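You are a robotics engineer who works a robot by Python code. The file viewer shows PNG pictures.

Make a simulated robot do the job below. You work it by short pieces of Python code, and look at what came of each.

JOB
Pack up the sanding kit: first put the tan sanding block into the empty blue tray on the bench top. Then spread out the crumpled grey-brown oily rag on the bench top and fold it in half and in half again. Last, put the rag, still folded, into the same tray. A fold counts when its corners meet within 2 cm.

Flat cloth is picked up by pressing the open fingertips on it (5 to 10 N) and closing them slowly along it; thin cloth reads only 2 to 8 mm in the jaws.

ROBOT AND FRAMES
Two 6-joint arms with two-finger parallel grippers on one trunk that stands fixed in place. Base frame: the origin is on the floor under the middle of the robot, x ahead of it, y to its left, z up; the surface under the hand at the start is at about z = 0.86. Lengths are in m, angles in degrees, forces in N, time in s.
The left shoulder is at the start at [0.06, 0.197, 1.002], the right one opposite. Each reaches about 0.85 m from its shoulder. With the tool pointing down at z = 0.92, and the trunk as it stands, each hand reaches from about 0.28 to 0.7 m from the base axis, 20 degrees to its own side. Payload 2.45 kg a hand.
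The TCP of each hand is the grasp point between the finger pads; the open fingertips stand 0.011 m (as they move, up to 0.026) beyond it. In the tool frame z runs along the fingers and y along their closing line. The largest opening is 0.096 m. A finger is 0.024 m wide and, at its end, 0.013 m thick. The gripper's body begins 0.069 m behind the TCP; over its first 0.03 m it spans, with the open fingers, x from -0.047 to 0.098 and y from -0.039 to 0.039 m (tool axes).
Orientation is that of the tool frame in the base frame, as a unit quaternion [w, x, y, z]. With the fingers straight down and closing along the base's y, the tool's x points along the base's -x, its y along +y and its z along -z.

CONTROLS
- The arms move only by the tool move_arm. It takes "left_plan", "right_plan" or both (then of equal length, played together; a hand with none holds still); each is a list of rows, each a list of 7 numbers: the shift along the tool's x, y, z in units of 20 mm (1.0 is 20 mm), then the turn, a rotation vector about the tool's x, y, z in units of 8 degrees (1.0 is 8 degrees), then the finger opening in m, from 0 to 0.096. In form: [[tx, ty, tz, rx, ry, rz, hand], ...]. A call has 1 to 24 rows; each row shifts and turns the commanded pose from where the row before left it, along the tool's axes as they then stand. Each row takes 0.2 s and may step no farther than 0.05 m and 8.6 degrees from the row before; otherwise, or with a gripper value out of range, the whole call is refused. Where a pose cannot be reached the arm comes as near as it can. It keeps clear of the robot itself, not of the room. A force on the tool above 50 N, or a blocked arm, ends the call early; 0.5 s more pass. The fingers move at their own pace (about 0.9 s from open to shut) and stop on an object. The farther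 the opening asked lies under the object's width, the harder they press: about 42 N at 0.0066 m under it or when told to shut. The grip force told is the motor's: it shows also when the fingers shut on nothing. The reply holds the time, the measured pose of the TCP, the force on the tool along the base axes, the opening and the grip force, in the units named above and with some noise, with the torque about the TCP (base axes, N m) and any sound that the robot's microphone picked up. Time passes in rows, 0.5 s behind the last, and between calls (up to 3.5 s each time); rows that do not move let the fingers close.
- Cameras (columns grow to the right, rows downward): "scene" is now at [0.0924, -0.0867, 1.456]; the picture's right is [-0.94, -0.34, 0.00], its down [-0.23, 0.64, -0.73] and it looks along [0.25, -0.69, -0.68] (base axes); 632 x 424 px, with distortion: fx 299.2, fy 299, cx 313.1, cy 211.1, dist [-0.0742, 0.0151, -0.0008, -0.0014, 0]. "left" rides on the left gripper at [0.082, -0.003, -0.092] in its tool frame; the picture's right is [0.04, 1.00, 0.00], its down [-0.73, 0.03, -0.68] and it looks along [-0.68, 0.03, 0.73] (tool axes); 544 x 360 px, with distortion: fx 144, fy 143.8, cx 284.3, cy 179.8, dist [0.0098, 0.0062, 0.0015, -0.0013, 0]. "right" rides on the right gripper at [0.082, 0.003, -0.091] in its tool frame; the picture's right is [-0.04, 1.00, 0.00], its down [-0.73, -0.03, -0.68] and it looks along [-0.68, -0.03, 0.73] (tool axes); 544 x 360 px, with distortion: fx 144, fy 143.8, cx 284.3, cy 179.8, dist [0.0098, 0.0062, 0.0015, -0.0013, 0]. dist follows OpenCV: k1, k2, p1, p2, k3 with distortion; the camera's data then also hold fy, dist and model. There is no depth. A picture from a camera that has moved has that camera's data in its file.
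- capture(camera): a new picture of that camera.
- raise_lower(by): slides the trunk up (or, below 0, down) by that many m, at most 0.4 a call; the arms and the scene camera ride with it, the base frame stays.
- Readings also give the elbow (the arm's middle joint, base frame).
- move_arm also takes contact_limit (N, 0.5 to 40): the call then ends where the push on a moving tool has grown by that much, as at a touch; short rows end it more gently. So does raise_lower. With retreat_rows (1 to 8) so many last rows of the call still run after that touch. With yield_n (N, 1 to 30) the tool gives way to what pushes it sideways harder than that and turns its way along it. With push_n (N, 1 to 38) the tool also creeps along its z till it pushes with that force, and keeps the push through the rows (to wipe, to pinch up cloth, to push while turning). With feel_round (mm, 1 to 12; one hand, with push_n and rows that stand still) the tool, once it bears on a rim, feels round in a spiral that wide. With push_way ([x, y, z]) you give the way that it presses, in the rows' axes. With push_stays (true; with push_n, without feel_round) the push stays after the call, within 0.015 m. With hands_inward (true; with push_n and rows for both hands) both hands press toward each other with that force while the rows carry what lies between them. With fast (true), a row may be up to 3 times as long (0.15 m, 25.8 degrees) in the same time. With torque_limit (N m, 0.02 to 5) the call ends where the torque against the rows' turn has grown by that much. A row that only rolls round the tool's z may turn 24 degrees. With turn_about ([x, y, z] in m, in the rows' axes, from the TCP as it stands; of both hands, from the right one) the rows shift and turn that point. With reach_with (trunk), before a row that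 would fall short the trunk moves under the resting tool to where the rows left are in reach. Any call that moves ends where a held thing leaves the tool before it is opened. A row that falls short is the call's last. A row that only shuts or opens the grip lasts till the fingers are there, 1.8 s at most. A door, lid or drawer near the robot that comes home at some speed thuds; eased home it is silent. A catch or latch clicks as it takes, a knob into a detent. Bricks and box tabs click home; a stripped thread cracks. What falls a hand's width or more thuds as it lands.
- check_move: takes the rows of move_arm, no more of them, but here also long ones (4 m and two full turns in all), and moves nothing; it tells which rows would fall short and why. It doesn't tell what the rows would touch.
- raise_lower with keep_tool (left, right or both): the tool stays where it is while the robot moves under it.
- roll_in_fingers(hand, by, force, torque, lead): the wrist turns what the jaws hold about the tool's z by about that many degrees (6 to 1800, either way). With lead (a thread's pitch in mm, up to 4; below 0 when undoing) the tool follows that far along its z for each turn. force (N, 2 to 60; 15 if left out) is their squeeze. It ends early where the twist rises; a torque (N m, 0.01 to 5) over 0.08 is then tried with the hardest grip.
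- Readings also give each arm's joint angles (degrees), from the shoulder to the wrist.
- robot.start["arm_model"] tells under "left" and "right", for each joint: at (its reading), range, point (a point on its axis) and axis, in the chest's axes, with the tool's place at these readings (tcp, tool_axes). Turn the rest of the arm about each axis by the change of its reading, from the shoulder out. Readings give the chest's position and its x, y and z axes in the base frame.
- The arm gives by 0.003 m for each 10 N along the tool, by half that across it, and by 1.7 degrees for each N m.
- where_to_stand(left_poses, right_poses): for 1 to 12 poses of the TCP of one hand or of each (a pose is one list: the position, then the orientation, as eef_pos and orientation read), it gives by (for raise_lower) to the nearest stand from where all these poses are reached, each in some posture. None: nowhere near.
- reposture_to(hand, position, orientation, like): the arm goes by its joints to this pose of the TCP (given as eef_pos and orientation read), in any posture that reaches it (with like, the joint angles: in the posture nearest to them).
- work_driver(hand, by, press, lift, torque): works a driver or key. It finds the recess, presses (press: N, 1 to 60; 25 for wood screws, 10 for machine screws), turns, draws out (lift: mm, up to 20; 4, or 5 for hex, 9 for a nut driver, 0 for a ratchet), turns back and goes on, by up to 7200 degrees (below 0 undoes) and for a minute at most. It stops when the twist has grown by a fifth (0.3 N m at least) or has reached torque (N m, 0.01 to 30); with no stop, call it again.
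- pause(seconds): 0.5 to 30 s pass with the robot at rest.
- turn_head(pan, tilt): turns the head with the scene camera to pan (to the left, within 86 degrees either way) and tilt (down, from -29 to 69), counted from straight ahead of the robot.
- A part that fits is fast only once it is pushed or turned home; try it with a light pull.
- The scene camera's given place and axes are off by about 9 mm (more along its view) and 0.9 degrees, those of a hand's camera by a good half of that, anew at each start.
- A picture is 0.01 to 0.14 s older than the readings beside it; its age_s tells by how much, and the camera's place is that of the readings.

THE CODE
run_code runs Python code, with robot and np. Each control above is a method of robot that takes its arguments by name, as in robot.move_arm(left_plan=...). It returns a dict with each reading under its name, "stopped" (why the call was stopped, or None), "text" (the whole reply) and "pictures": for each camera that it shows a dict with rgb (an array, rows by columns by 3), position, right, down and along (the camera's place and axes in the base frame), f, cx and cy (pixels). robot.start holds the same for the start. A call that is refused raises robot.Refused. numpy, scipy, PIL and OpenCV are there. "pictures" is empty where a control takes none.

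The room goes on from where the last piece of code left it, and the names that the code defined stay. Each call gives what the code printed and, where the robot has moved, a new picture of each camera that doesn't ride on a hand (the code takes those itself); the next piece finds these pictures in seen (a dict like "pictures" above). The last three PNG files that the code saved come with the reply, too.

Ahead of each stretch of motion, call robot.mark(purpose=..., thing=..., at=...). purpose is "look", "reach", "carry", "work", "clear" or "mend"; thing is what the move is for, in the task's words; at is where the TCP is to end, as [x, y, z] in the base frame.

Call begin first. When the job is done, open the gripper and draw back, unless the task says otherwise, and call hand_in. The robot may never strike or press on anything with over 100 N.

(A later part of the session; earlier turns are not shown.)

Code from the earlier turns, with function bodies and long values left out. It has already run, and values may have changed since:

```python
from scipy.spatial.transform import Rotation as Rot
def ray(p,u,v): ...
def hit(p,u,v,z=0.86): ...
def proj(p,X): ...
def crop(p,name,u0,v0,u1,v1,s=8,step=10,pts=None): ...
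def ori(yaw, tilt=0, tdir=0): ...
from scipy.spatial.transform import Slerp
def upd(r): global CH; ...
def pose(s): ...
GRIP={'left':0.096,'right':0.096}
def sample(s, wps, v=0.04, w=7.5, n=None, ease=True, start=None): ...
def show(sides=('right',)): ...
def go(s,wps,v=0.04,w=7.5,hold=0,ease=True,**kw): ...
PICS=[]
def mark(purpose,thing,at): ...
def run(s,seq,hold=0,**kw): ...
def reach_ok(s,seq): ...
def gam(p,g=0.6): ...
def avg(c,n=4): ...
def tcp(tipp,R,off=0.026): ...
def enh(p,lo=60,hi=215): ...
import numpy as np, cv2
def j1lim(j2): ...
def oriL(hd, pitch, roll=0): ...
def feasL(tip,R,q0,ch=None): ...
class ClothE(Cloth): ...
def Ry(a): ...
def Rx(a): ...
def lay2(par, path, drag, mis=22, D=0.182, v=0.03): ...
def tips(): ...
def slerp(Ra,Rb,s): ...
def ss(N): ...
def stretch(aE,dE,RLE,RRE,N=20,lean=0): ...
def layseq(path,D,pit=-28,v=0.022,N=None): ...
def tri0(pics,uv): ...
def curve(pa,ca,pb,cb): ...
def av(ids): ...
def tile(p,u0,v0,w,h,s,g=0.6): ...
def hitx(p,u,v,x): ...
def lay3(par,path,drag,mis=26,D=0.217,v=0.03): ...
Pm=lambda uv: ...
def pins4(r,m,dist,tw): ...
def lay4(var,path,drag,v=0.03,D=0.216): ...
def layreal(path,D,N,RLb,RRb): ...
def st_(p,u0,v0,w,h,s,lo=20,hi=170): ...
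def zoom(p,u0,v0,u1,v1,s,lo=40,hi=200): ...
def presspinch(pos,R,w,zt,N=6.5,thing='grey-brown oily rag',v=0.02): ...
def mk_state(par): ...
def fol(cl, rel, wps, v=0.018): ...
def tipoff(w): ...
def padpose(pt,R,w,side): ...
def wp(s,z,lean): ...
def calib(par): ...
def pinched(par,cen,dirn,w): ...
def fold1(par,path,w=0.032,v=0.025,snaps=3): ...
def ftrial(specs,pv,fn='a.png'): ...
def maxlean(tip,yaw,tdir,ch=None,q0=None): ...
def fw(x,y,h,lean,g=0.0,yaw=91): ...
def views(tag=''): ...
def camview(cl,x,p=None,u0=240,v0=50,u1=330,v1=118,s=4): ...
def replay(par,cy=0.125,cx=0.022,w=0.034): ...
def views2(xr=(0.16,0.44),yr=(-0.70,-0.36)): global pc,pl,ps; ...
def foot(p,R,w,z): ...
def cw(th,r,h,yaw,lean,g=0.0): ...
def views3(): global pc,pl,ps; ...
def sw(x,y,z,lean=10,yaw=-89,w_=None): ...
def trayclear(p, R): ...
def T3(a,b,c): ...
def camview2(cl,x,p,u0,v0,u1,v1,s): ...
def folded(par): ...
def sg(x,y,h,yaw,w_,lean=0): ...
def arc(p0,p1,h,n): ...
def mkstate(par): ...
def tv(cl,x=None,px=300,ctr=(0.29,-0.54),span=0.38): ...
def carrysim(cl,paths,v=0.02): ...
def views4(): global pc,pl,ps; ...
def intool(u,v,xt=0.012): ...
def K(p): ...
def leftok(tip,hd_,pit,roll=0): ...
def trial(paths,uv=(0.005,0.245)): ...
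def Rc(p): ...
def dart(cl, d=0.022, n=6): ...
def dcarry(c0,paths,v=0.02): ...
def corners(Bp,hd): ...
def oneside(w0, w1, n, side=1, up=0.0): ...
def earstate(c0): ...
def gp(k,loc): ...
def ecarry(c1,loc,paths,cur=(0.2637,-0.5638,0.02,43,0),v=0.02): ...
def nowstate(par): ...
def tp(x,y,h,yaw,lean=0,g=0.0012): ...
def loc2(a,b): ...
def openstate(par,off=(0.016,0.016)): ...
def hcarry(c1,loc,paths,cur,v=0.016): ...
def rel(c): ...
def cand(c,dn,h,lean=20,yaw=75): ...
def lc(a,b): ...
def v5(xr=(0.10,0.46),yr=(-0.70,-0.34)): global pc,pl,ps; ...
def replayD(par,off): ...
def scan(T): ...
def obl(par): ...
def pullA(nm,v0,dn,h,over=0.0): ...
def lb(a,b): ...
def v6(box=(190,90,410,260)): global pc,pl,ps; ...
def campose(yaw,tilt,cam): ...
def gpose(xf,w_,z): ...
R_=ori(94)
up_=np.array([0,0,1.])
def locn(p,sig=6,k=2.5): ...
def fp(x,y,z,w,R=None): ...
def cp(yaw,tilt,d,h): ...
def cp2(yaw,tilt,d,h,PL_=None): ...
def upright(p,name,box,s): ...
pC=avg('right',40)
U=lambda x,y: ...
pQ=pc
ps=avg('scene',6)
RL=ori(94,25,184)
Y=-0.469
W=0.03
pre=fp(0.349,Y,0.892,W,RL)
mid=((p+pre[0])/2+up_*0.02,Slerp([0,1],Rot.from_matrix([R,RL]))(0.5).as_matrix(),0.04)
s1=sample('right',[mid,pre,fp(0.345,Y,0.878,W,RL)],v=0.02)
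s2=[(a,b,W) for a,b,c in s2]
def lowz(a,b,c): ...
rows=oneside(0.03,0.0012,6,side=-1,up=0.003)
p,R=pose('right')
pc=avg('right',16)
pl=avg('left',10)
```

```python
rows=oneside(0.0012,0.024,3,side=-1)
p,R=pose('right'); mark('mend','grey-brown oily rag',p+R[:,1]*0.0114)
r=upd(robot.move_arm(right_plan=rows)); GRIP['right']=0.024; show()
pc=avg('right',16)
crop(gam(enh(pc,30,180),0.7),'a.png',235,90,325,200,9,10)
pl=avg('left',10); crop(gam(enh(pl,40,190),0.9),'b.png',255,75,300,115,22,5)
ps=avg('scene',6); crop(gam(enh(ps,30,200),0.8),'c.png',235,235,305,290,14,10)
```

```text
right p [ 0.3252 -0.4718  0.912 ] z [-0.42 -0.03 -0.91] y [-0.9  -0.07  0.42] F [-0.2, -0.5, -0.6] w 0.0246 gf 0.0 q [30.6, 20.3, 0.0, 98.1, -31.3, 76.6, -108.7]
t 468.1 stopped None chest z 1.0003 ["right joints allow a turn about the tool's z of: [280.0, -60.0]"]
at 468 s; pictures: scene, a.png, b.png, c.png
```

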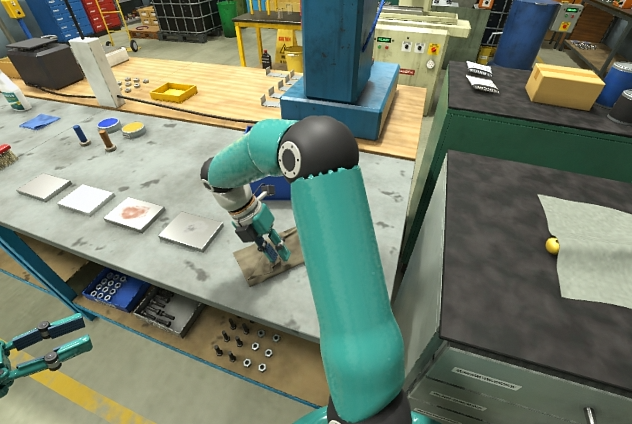

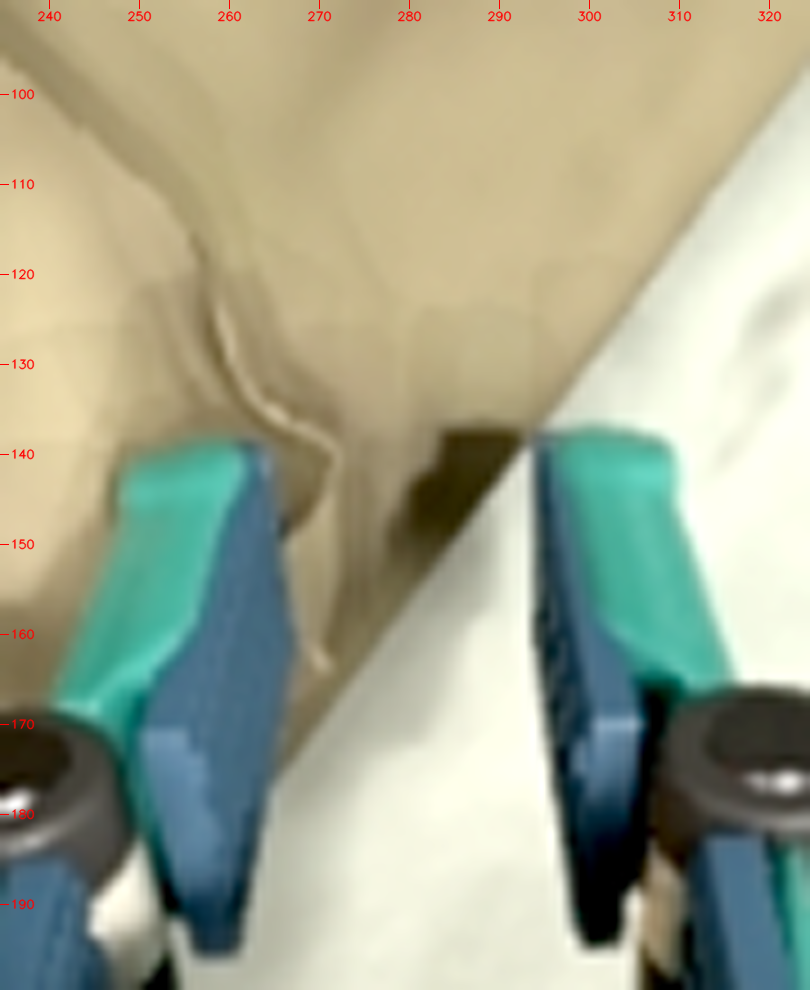

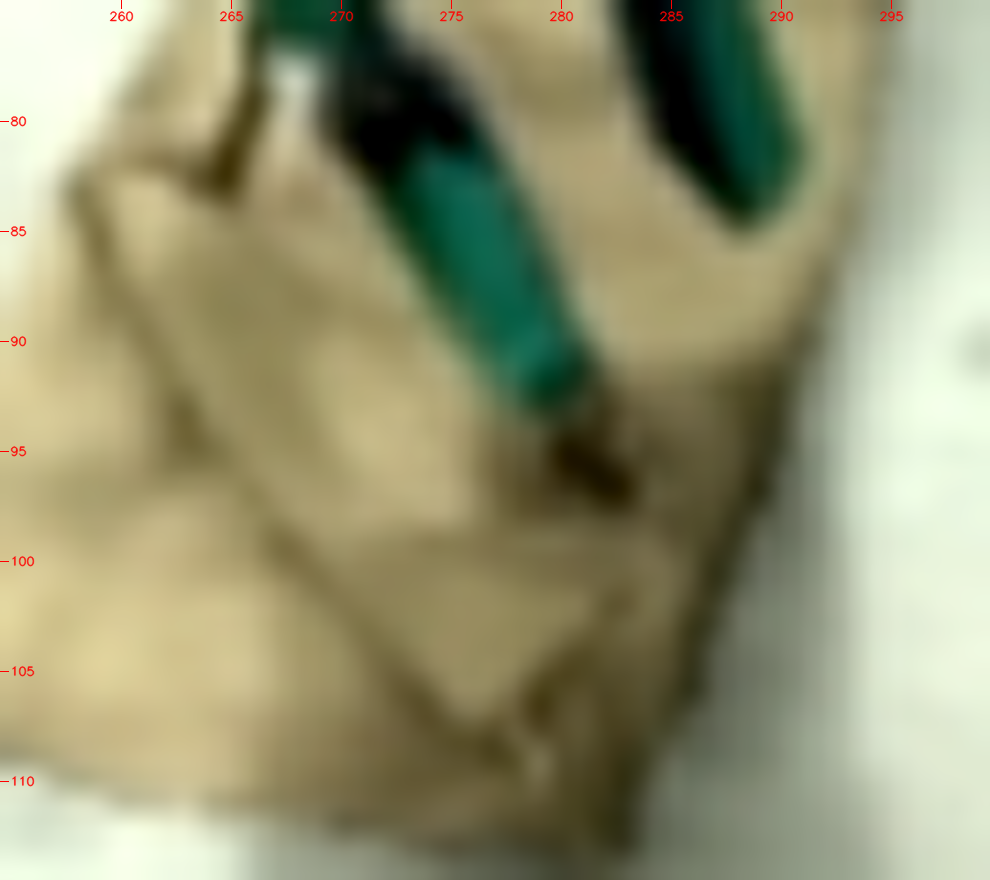

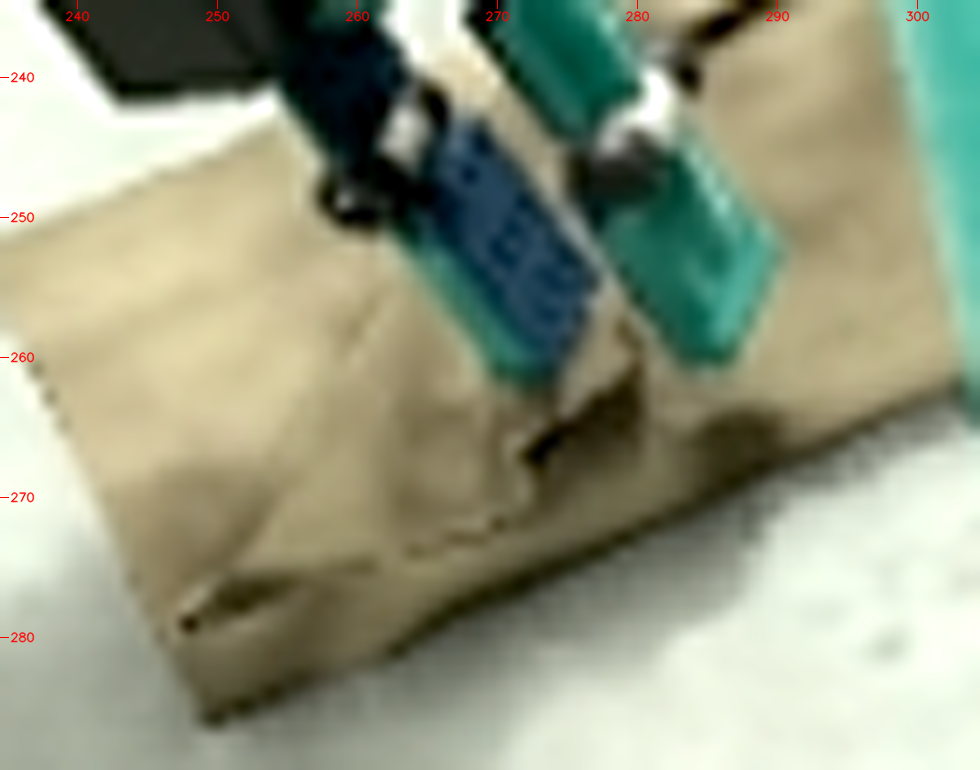

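```python
Y=-0.468; W=0.055
Rm=ori(94,12,184)
s1=sample('right',[fp(0.328,Y,0.893,0.032,ori(94,20,184)),fp(0.342,Y,0.892,0.045,Rm),fp(0.347,Y,0.880,W,R_)],v=0.012)
s2=sample('right',[fp(0.344,Y,0.8715,W),fp(0.334,Y,0.8712,W),fp(0.329,Y,0.8745,W),fp(0.326,Y,0.879,W)],v=0.004,start=s1[-1][:2],ease=False)
s2=[(a,b,W) for a,b,c in s2]
print(len(s1),len(s2),[round(float(lowz(*x)),4) for x in s1+s2])
mark('mend','grey-brown oily rag',s2[-1][0])
if reach_ok('right',s1+s2): run('right',s1+s2)
pc=avg('right',16)
crop(gam(enh(pc,30,180),0.7),'a.png',220,90,310,200,9,10)
pl=avg('left',10); crop(gam(enh(pl,40,190),0.9),'b.png',255,75,300,115,22,5)
ps=avg('scene',6); crop(gam(enh(ps,30,200),0.8),'c.png',245,240,295,280,20,10)
```

```text
6 8 [0.8851, 0.8888, 0.8893, 0.8868, 0.8823, 0.88, 0.875, 0.8719, 0.8714, 0.8712, 0.8712, 0.8729, 0.8757, 0.879]
right p [ 0.2992 -0.4687  0.9012] z [ 0.   -0.01 -1.  ] y [-1.   -0.06 -0.  ] F [0.9, -0.6, 0.0] w 0.0551 gf 0.1 q [41.6, 4.2, 0.0, 118.5, -21.2, 45.4, -121.9]
t 471.1 stopped None chest z 1.0003 ["right joints allow a turn about the tool's z of: [290.0, -50.0]"]
at 471 s; pictures: scene, a.png, b.png, c.png
```

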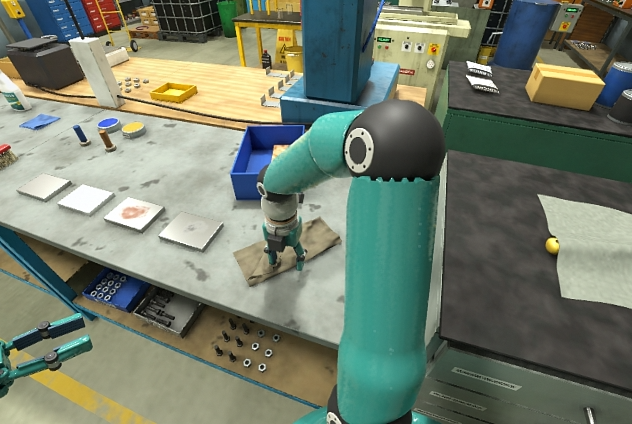

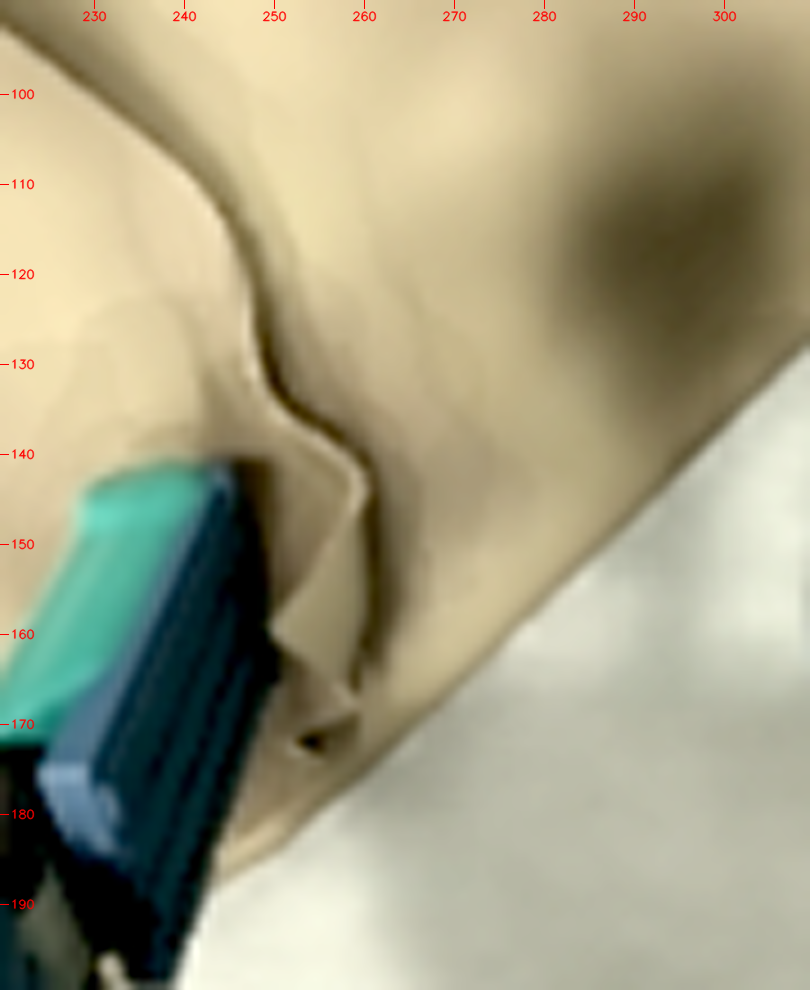

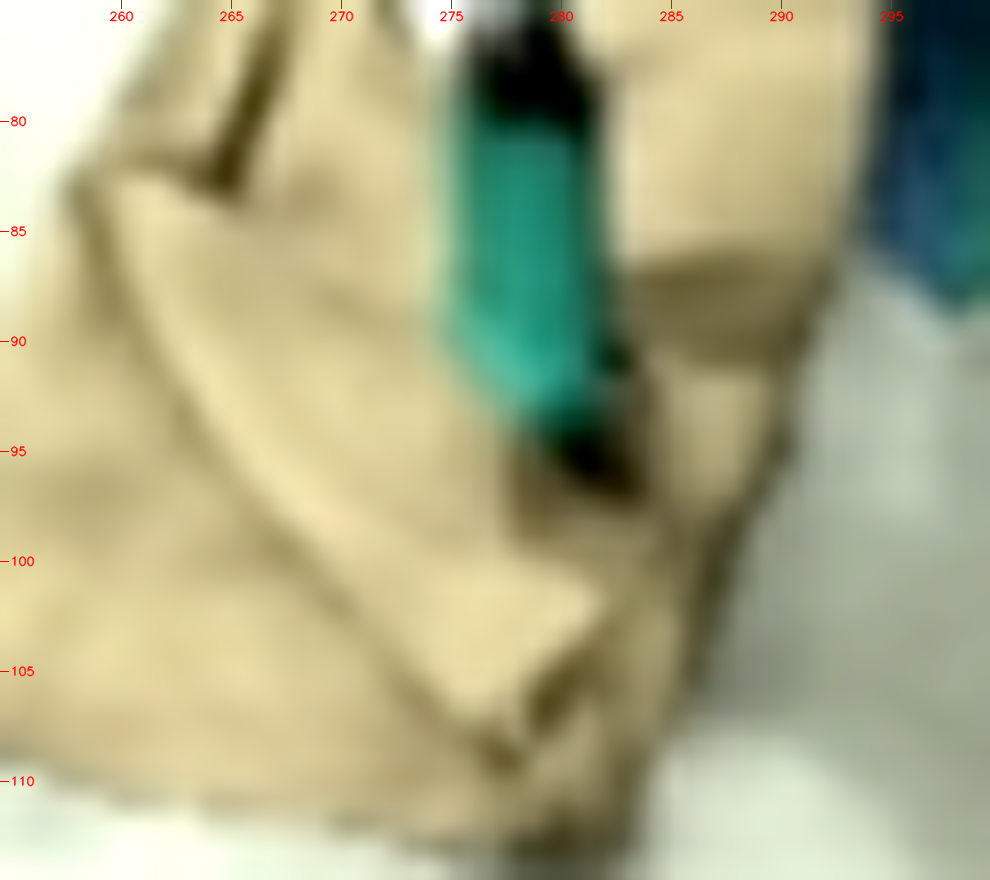

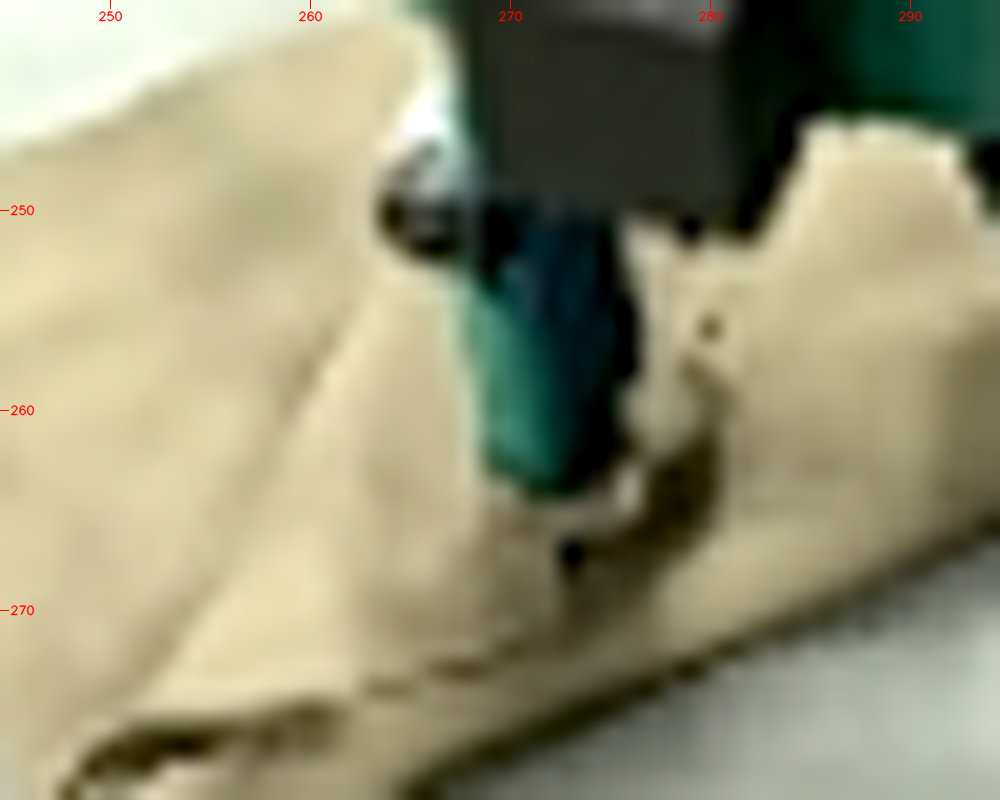

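```python
p,R=pose('right'); w=0.055
def onplane(pic,uv,P0,nrm):
    d=ray(pic,*uv); o=np.array(pic['position']); return o+d*((P0-o)@nrm)/(d@nrm)
edge=p+R[:,2]*tipoff(w)-R[:,1]*w/2
print(edge.round(4),proj(pc,[edge+R[:,0]*0.012,edge,edge-R[:,0]*0.012]).round(1))
for off in (0,0.0015,0.003):
    print(off,onplane(pc,(249.7,159.5),edge+R[:,1]*off,R[:,1]).round(4))
for nm,uv in dict(tip=(249.7,159.5),Q=(260,143),R=(259,167),V=(252,172)).items():
    print(nm)
    for z in (0.874,0.879,0.884,0.889):
        X=hit(pc,*uv,z); print('  ',X.round(4),proj(ps,X).round(1),proj(pl,X).round(1))
print(proj(ps,[edge+R[:,0]*0.012,edge-R[:,0]*0.012]).round(1),proj(pl,[edge+R[:,0]*0.012,edge-R[:,0]*0.012]).round(1))
```

```text
[ 0.3267 -0.4671  0.8791] [[246.  140.4]
 [249.  153.3]
 [251.7 164.6]]
0 [ 0.3264 -0.4623  0.8815]
0.0015 [ 0.3251 -0.4657  0.8865]
0.003 [ 0.3238 -0.4692  0.8915]
tip
   [ 0.3284 -0.4571  0.874 ] [[273.5 263.4]] [[281.1  95. ]]
   [ 0.327  -0.4606  0.879 ] [[274.4 261.2]] [[281.   92.6]]
   [ 0.3257 -0.464   0.884 ] [[275.3 258.9]] [[280.9  90.2]]
   [ 0.3244 -0.4675  0.889 ] [[276.3 256.7]] [[280.8  87.7]]
Q
   [ 0.3174 -0.4742  0.874 ] [[280.7 259.2]] [[281.7  91.2]]
   [ 0.3165 -0.4769  0.879 ] [[281.3 257.1]] [[281.6  89. ]]
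   [ 0.3157 -0.4796  0.884 ] [[281.9 255.1]] [[281.5  86.7]]
   [ 0.3149 -0.4823  0.889 ] [[282.5 253. ]] [[281.3  84.5]]
R
   [ 0.3205 -0.4486  0.874 ] [[275.  267.2]] [[284.7  95.9]]
   [ 0.3196 -0.4524  0.879 ] [[275.9 264.7]] [[284.5  93.5]]
   [ 0.3186 -0.4562  0.884 ] [[276.7 262.3]] [[284.2  91. ]]
   [ 0.3177 -0.46    0.889 ] [[277.6 259.9]] [[284.   88.5]]
V
   [ 0.3281 -0.4421  0.874 ] [[270.9 268.4]] [[283.5  97.7]]
   [ 0.3268 -0.4462  0.879 ] [[272.  265.9]] [[283.3  95.2]]
   [ 0.3255 -0.4504  0.884 ] [[273.  263.4]] [[283.1  92.6]]
   [ 0.3242 -0.4545  0.889 ] [[274.  260.9]] [[282.9  90. ]]
[[277.5 255.2]
 [273.9 263.1]] [[278.1  89.3]
 [282.2  93.5]]
at 471 s; pictures: none, as the robot has not moved
```

```python
rows=oneside(0.055,0.012,4,side=-1,up=-0.001)+oneside(0.012,0.0055,2,side=-1,up=0.0025)
p,R=pose('right'); mark('mend','grey-brown oily rag',p-R[:,1]*0.025)
r=upd(robot.move_arm(right_plan=rows)); GRIP['right']=0.0055; show()
pc=avg('right',16)
crop(gam(enh(pc,30,180),0.7),'a.png',235,90,325,200,9,10)
pl=avg('left',10); crop(gam(enh(pl,40,190),0.9),'b.png',255,75,300,115,22,5)
ps=avg('scene',6); crop(gam(enh(ps,30,200),0.8),'c.png',245,240,295,280,20,10)
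```

```text
right p [ 0.3228 -0.4665  0.907 ] z [ 0.01 -0.   -1.  ] y [-1.   -0.06 -0.01] F [0.7, 0.1, 0.6] w 0.0045 gf 0.0 q [38.8, 6.3, 0.0, 114.8, -21.0, 47.6, -119.8]
t 472.9 stopped None chest z 1.0003 ["right joints allow a turn about the tool's z of: [290.0, -50.0]"]
at 473 s; pictures: scene, a.png, b.png, c.png
```

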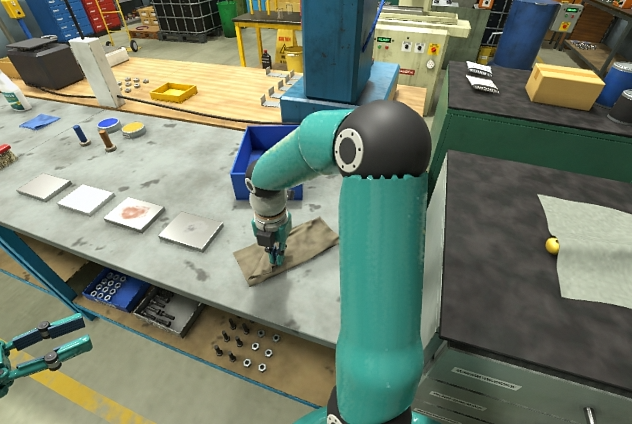

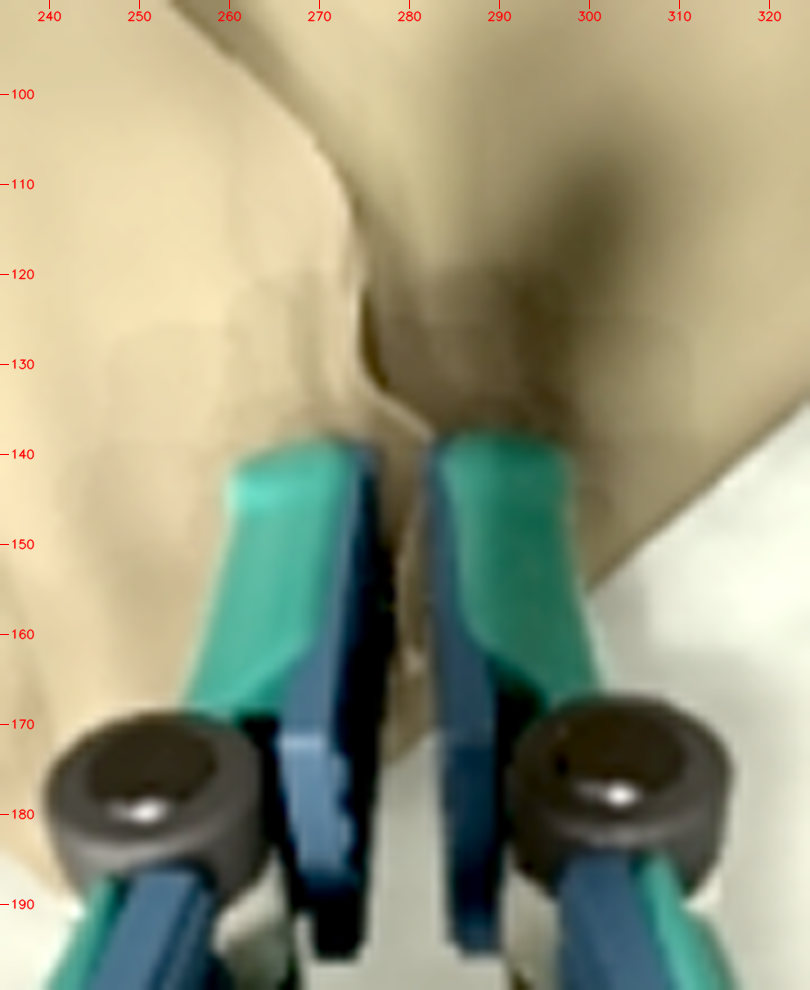

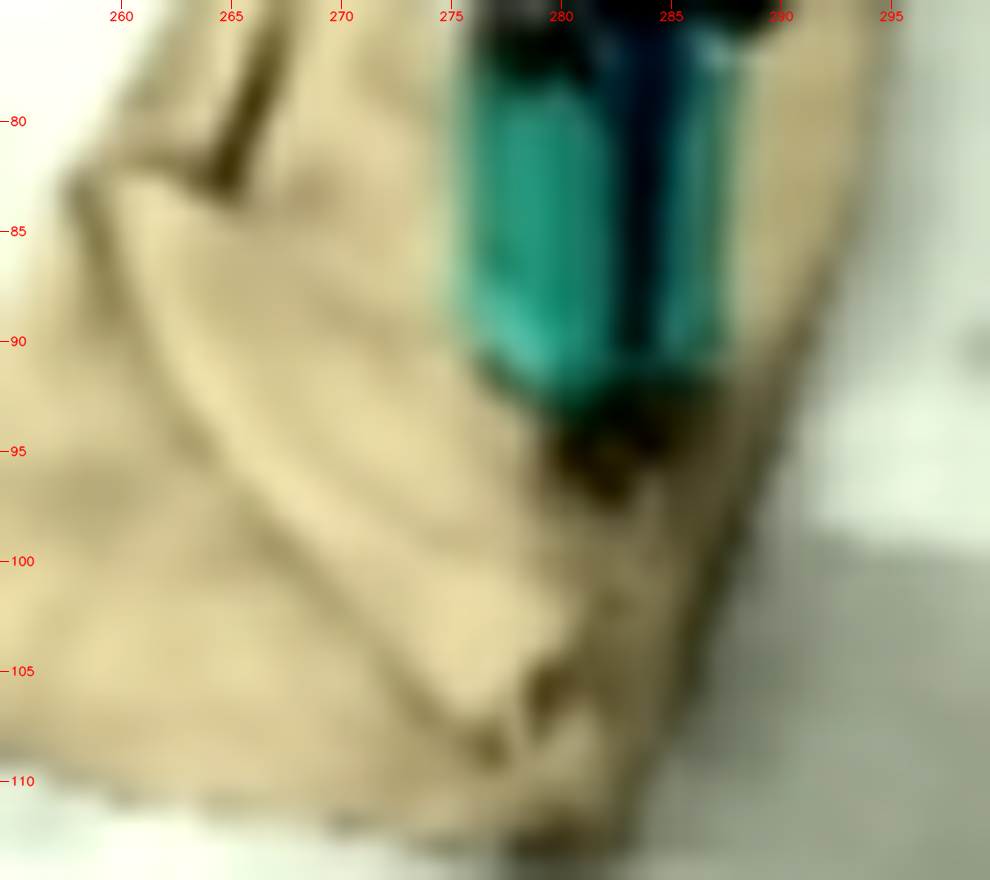

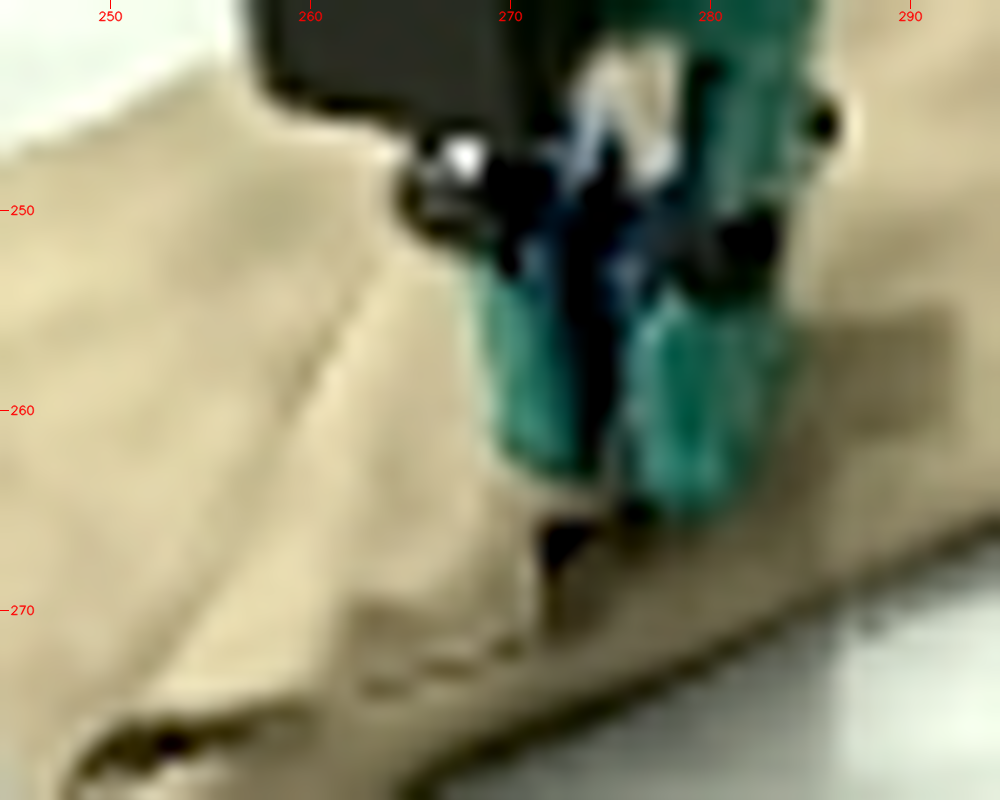

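```python
r=upd(robot.move_arm(right_plan=[[0,-0.0012/0.02,0,0,0,0,0.0024],[0,0.0012/0.02,0,0,0,0,0.0024]])); GRIP['right']=0.0024; show()
pc=avg('right',16)
crop(gam(enh(pc,30,180),0.7),'a.png',235,90,325,200,9,10)
```

```text
right p [ 0.3232 -0.4663  0.9072] z [ 0. -0. -1.] y [-1.   -0.07 -0.  ] F [-0.1, 0.2, 0.6] w 0.002 gf 2.0 q [38.6, 6.4, 0.0, 114.7, -21.1, 47.8, -119.7]
t 474.3 stopped None chest z 1.0003 ["right joints allow a turn about the tool's z of: [290.0, -50.0]"]
at 474 s; pictures: scene, a.png
```

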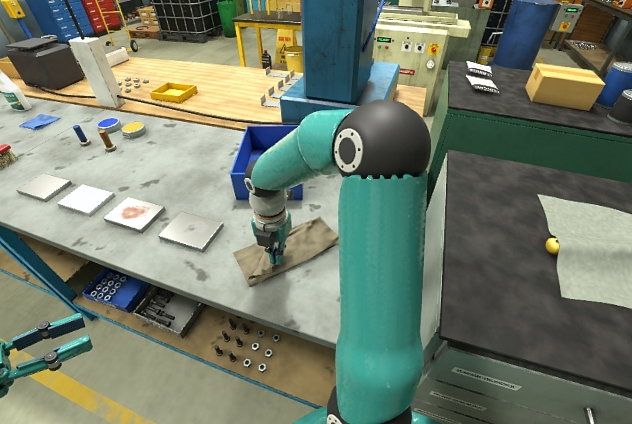

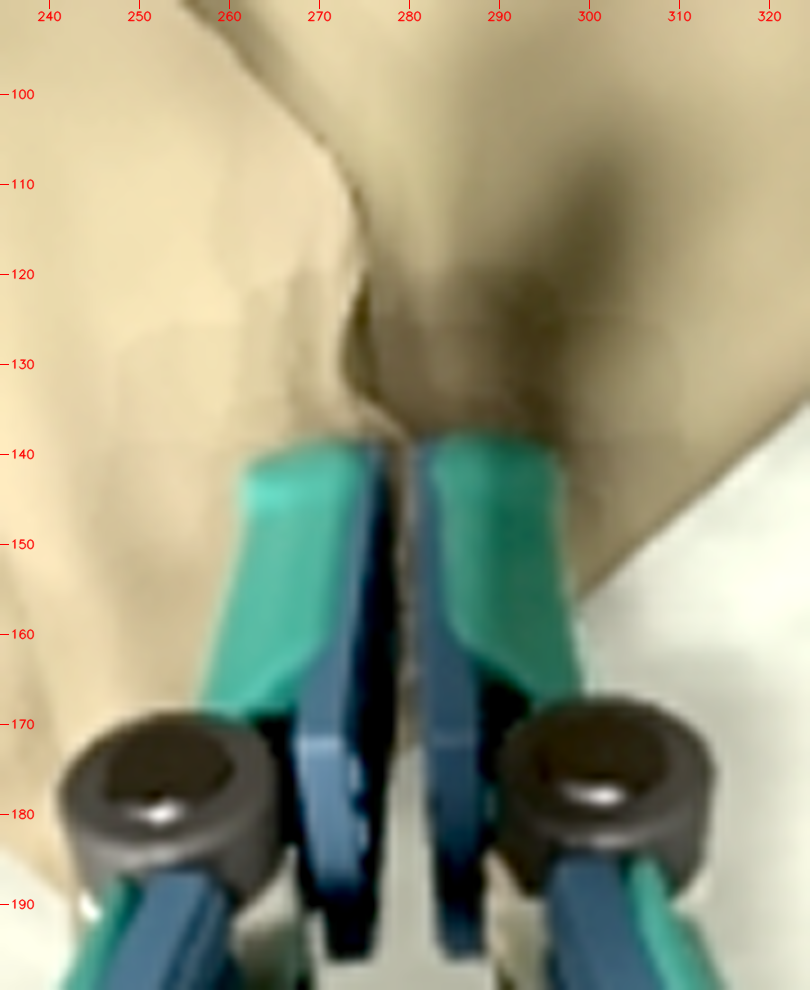

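```python
p,R=pose('right')
wps=[(p+np.array([-0.002,-0.002,0.009]),R_),(p+np.array([0.0,-0.004,0.022]),R_)]
mark('mend','grey-brown oily rag',wps[-1][0])
go('right',wps,v=0.006)
pc=avg('right',12)
crop(gam(enh(pc,30,180),0.7),'a.png',215,70,345,200,8,10)
pl=avg('left',10); crop(gam(enh(pl,40,190),0.9),'b.png',240,60,300,118,16,5)
ps=avg('scene',6); crop(gam(enh(ps,30,200),0.8),'c.png',235,235,305,290,14,10)
```

```text
right p [ 0.3245 -0.4707  0.9291] z [ 0.  0. -1.] y [-1.   -0.07 -0.  ] F [0.1, 0.7, -0.2] w 0.002 gf 2.0 q [38.0, 4.7, 0.0, 112.2, -20.0, 52.0, -120.9]
t 475.7 stopped None chest z 1.0003 ["right joints allow a turn about the tool's z of: [290.0, -50.0]"]
at 476 s; pictures: scene, a.png, b.png, c.png
```

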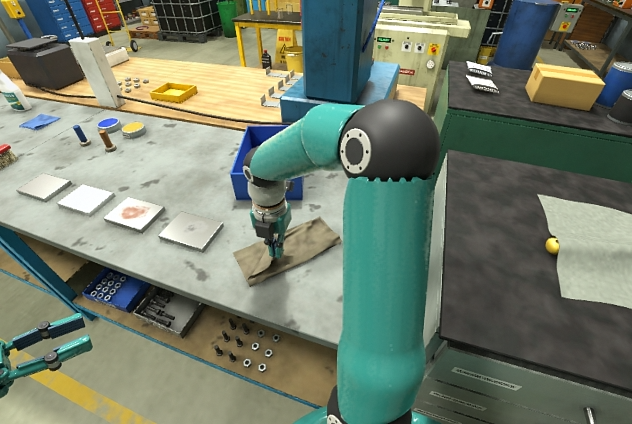

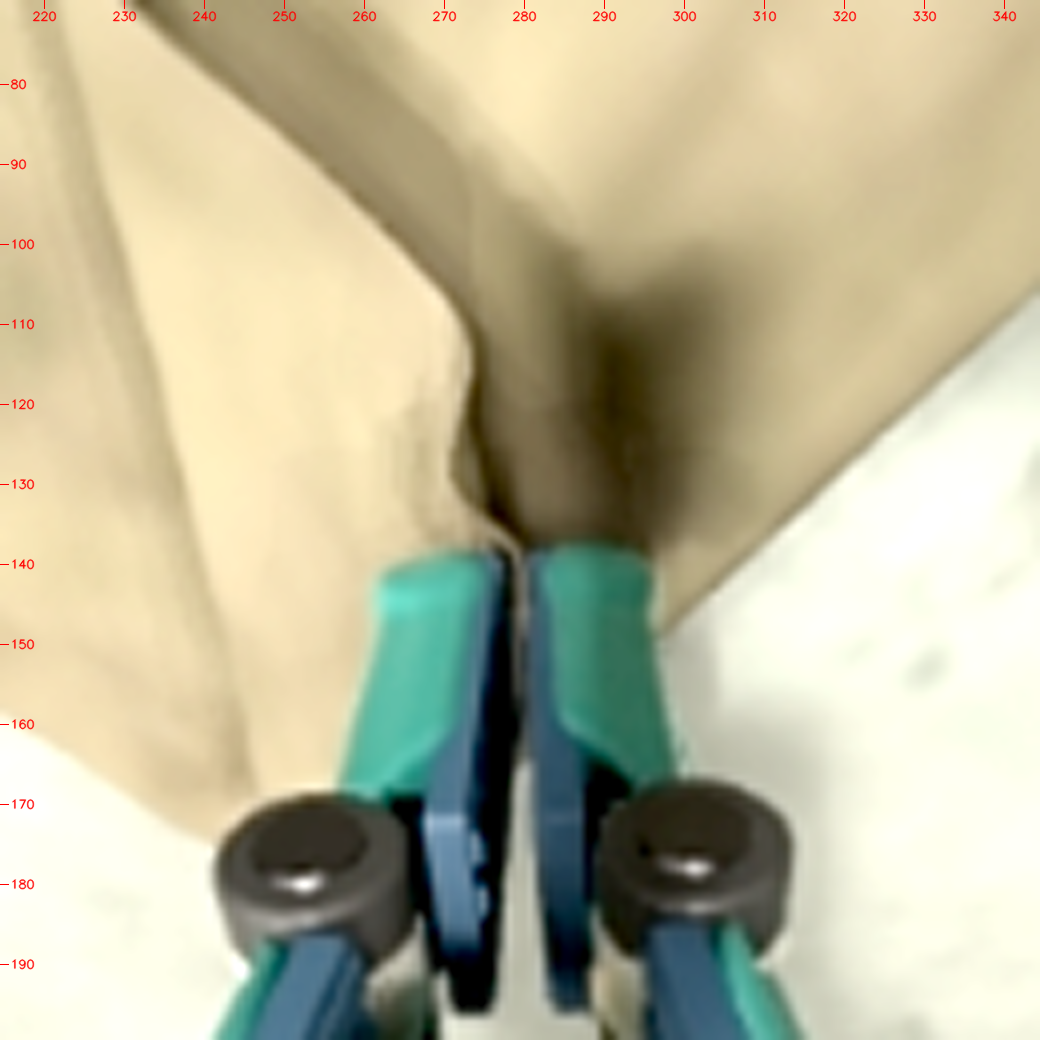

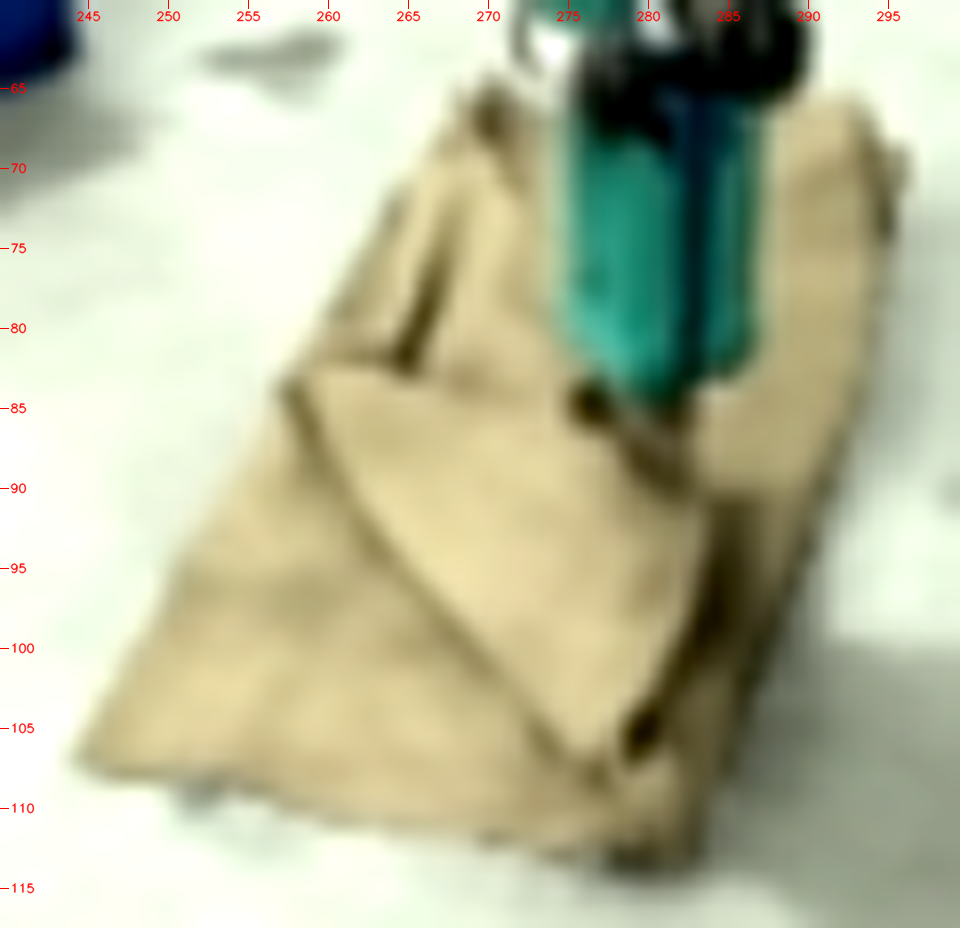

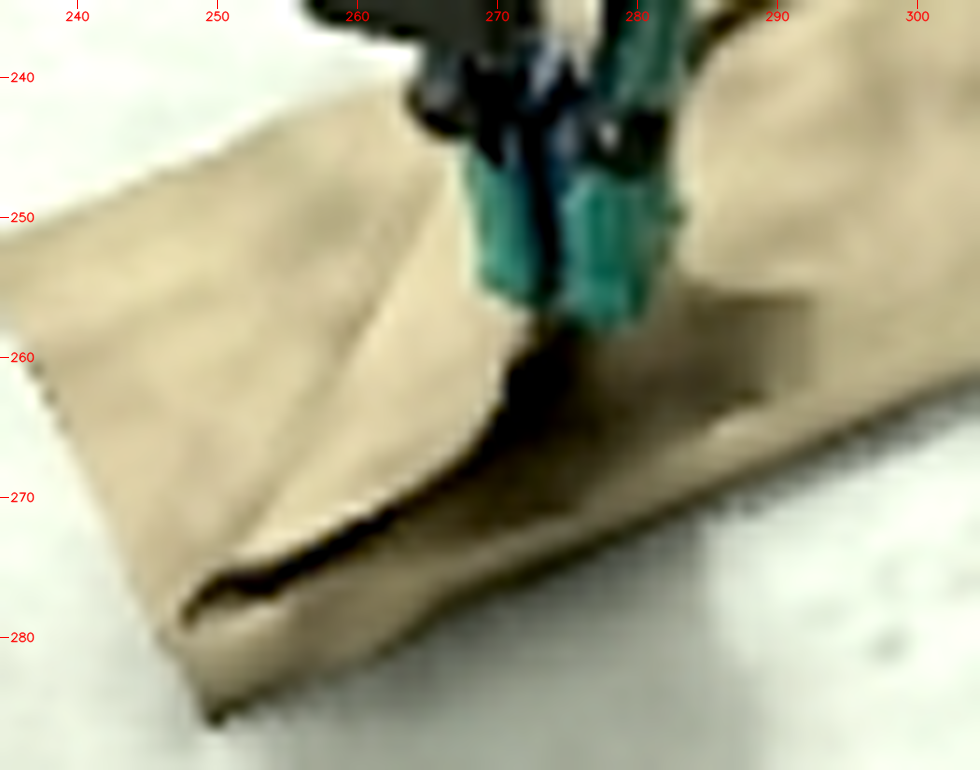

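```python
def tw(x,y,z,R,g=0.0024): return (tcp([x,y,z],R),R,g)
wps=[tw(0.338,-0.473,0.922,ori(94,3,184)),tw(0.370,-0.472,0.936,ori(94,10,184))]
mark('mend','grey-brown oily rag',wps[-1][0])
go('right',wps,v=0.01)
pc=avg('right',12)
crop(gam(enh(pc,30,180),0.7),'a.png',195,40,365,200,6,10)
pl=avg('left',10); crop(gam(enh(pl,40,190),0.9),'b.png',240,55,300,118,16,5)
ps=avg('scene',6); crop(gam(enh(ps,30,200),0.8),'c.png',228,225,298,290,14,10)
```

```text
right p [ 0.3736 -0.4727  0.9608] z [-0.17 -0.01 -0.98] y [-0.98 -0.07  0.17] F [-0.1, -0.1, 0.9] w 0.002 gf 1.9 q [28.9, 14.9, 0.0, 93.2, -24.3, 72.4, -113.7]
t 477.7 stopped None chest z 1.0003 ["right joints allow a turn about the tool's z of: [280.0, -50.0]"]
at 478 s; pictures: scene, a.png, b.png, c.png
```

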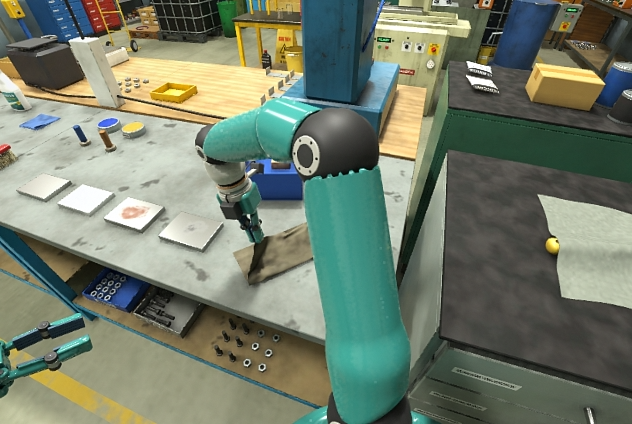

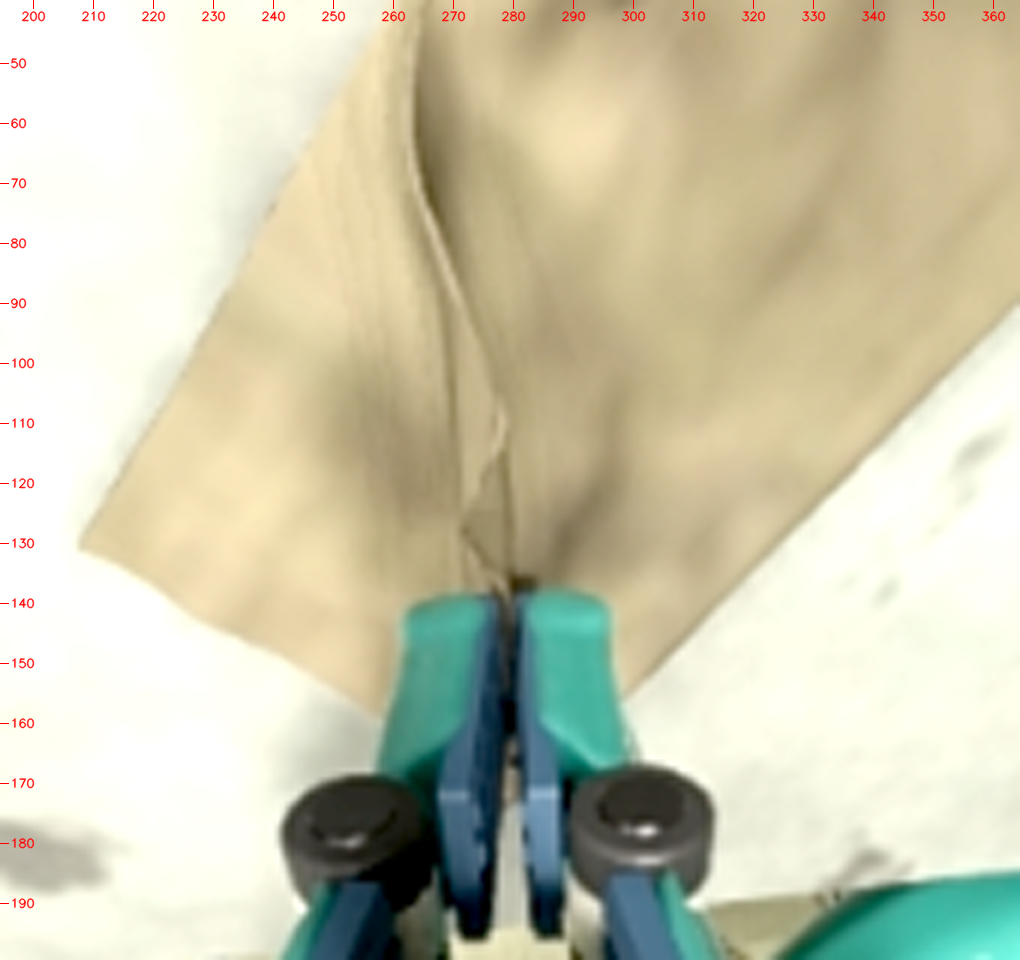

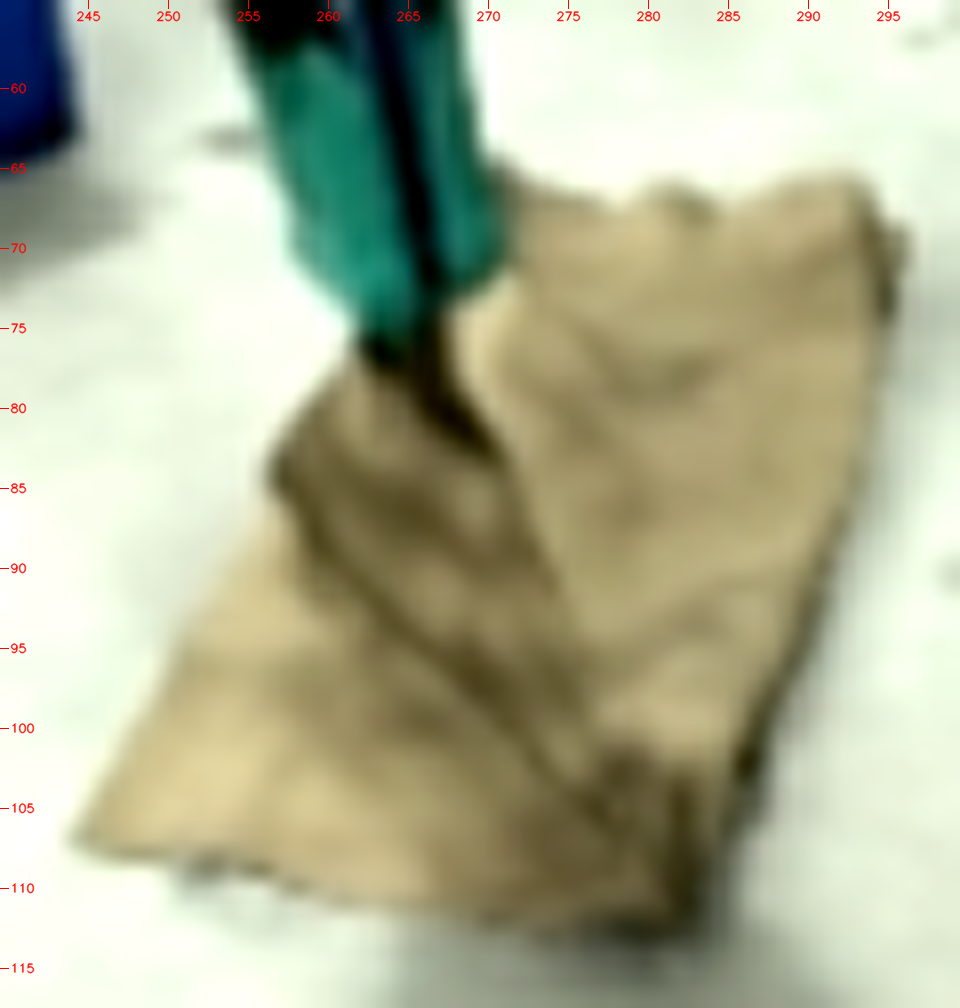

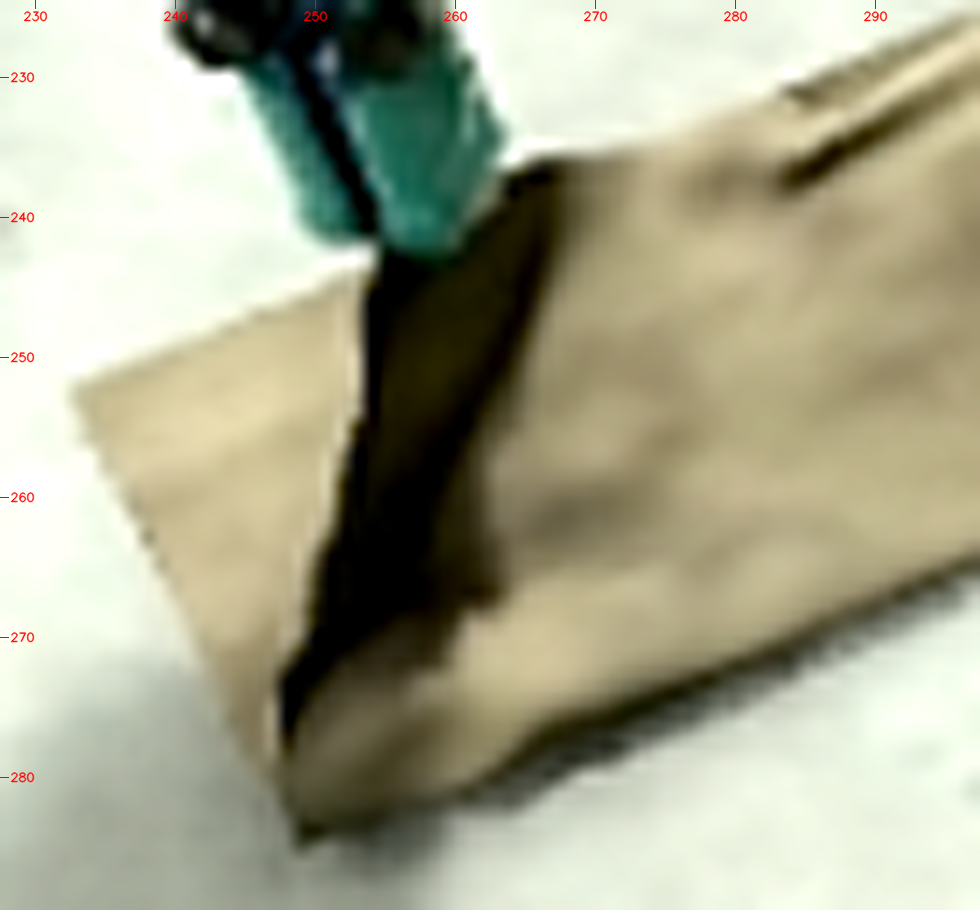

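```python
print('C',[hit(pc,207.5,130.5,z).round(4) for z in (0.859,0.862)],T3((207.5,130.5),(232.7,252),(243.8,107)))
wps=[tw(0.402,-0.469,0.926,ori(94,20,184)),tw(0.424,-0.465,0.902,ori(94,30,184))]
mark('mend','grey-brown oily rag',wps[-1][0])
seq=sample('right',wps,v=0.01)
if reach_ok('right',seq): run('right',seq)
pc=avg('right',12)
crop(gam(enh(pc,30,180),0.7),'a.png',195,40,365,200,6,10)
pl=avg('left',10); crop(gam(enh(pl,40,190),0.9),'b.png',235,60,300,118,16,5)
ps=avg('scene',6); crop(gam(enh(ps,30,200),0.8),'c.png',223,225,293,290,14,10)
```

```text
C [array([ 0.448 , -0.4626,  0.859 ]), array([ 0.4471, -0.4638,  0.862 ])] ([0.446, -0.464, 0.862], np.float64(0.0014))
right p [ 0.4382 -0.4623  0.9235] z [-0.5  -0.04 -0.86] y [-0.86 -0.06  0.5 ] F [0.2, 0.6, -1.3] w 0.002 gf 2.1 q [22.5, 40.2, 0.0, 64.1, -30.1, 97.3, -109.1]
t 480.0 stopped None chest z 1.0003 ["right joints allow a turn about the tool's z of: [280.0, -60.0]"]
at 480 s; pictures: scene, a.png, b.png, c.png
```

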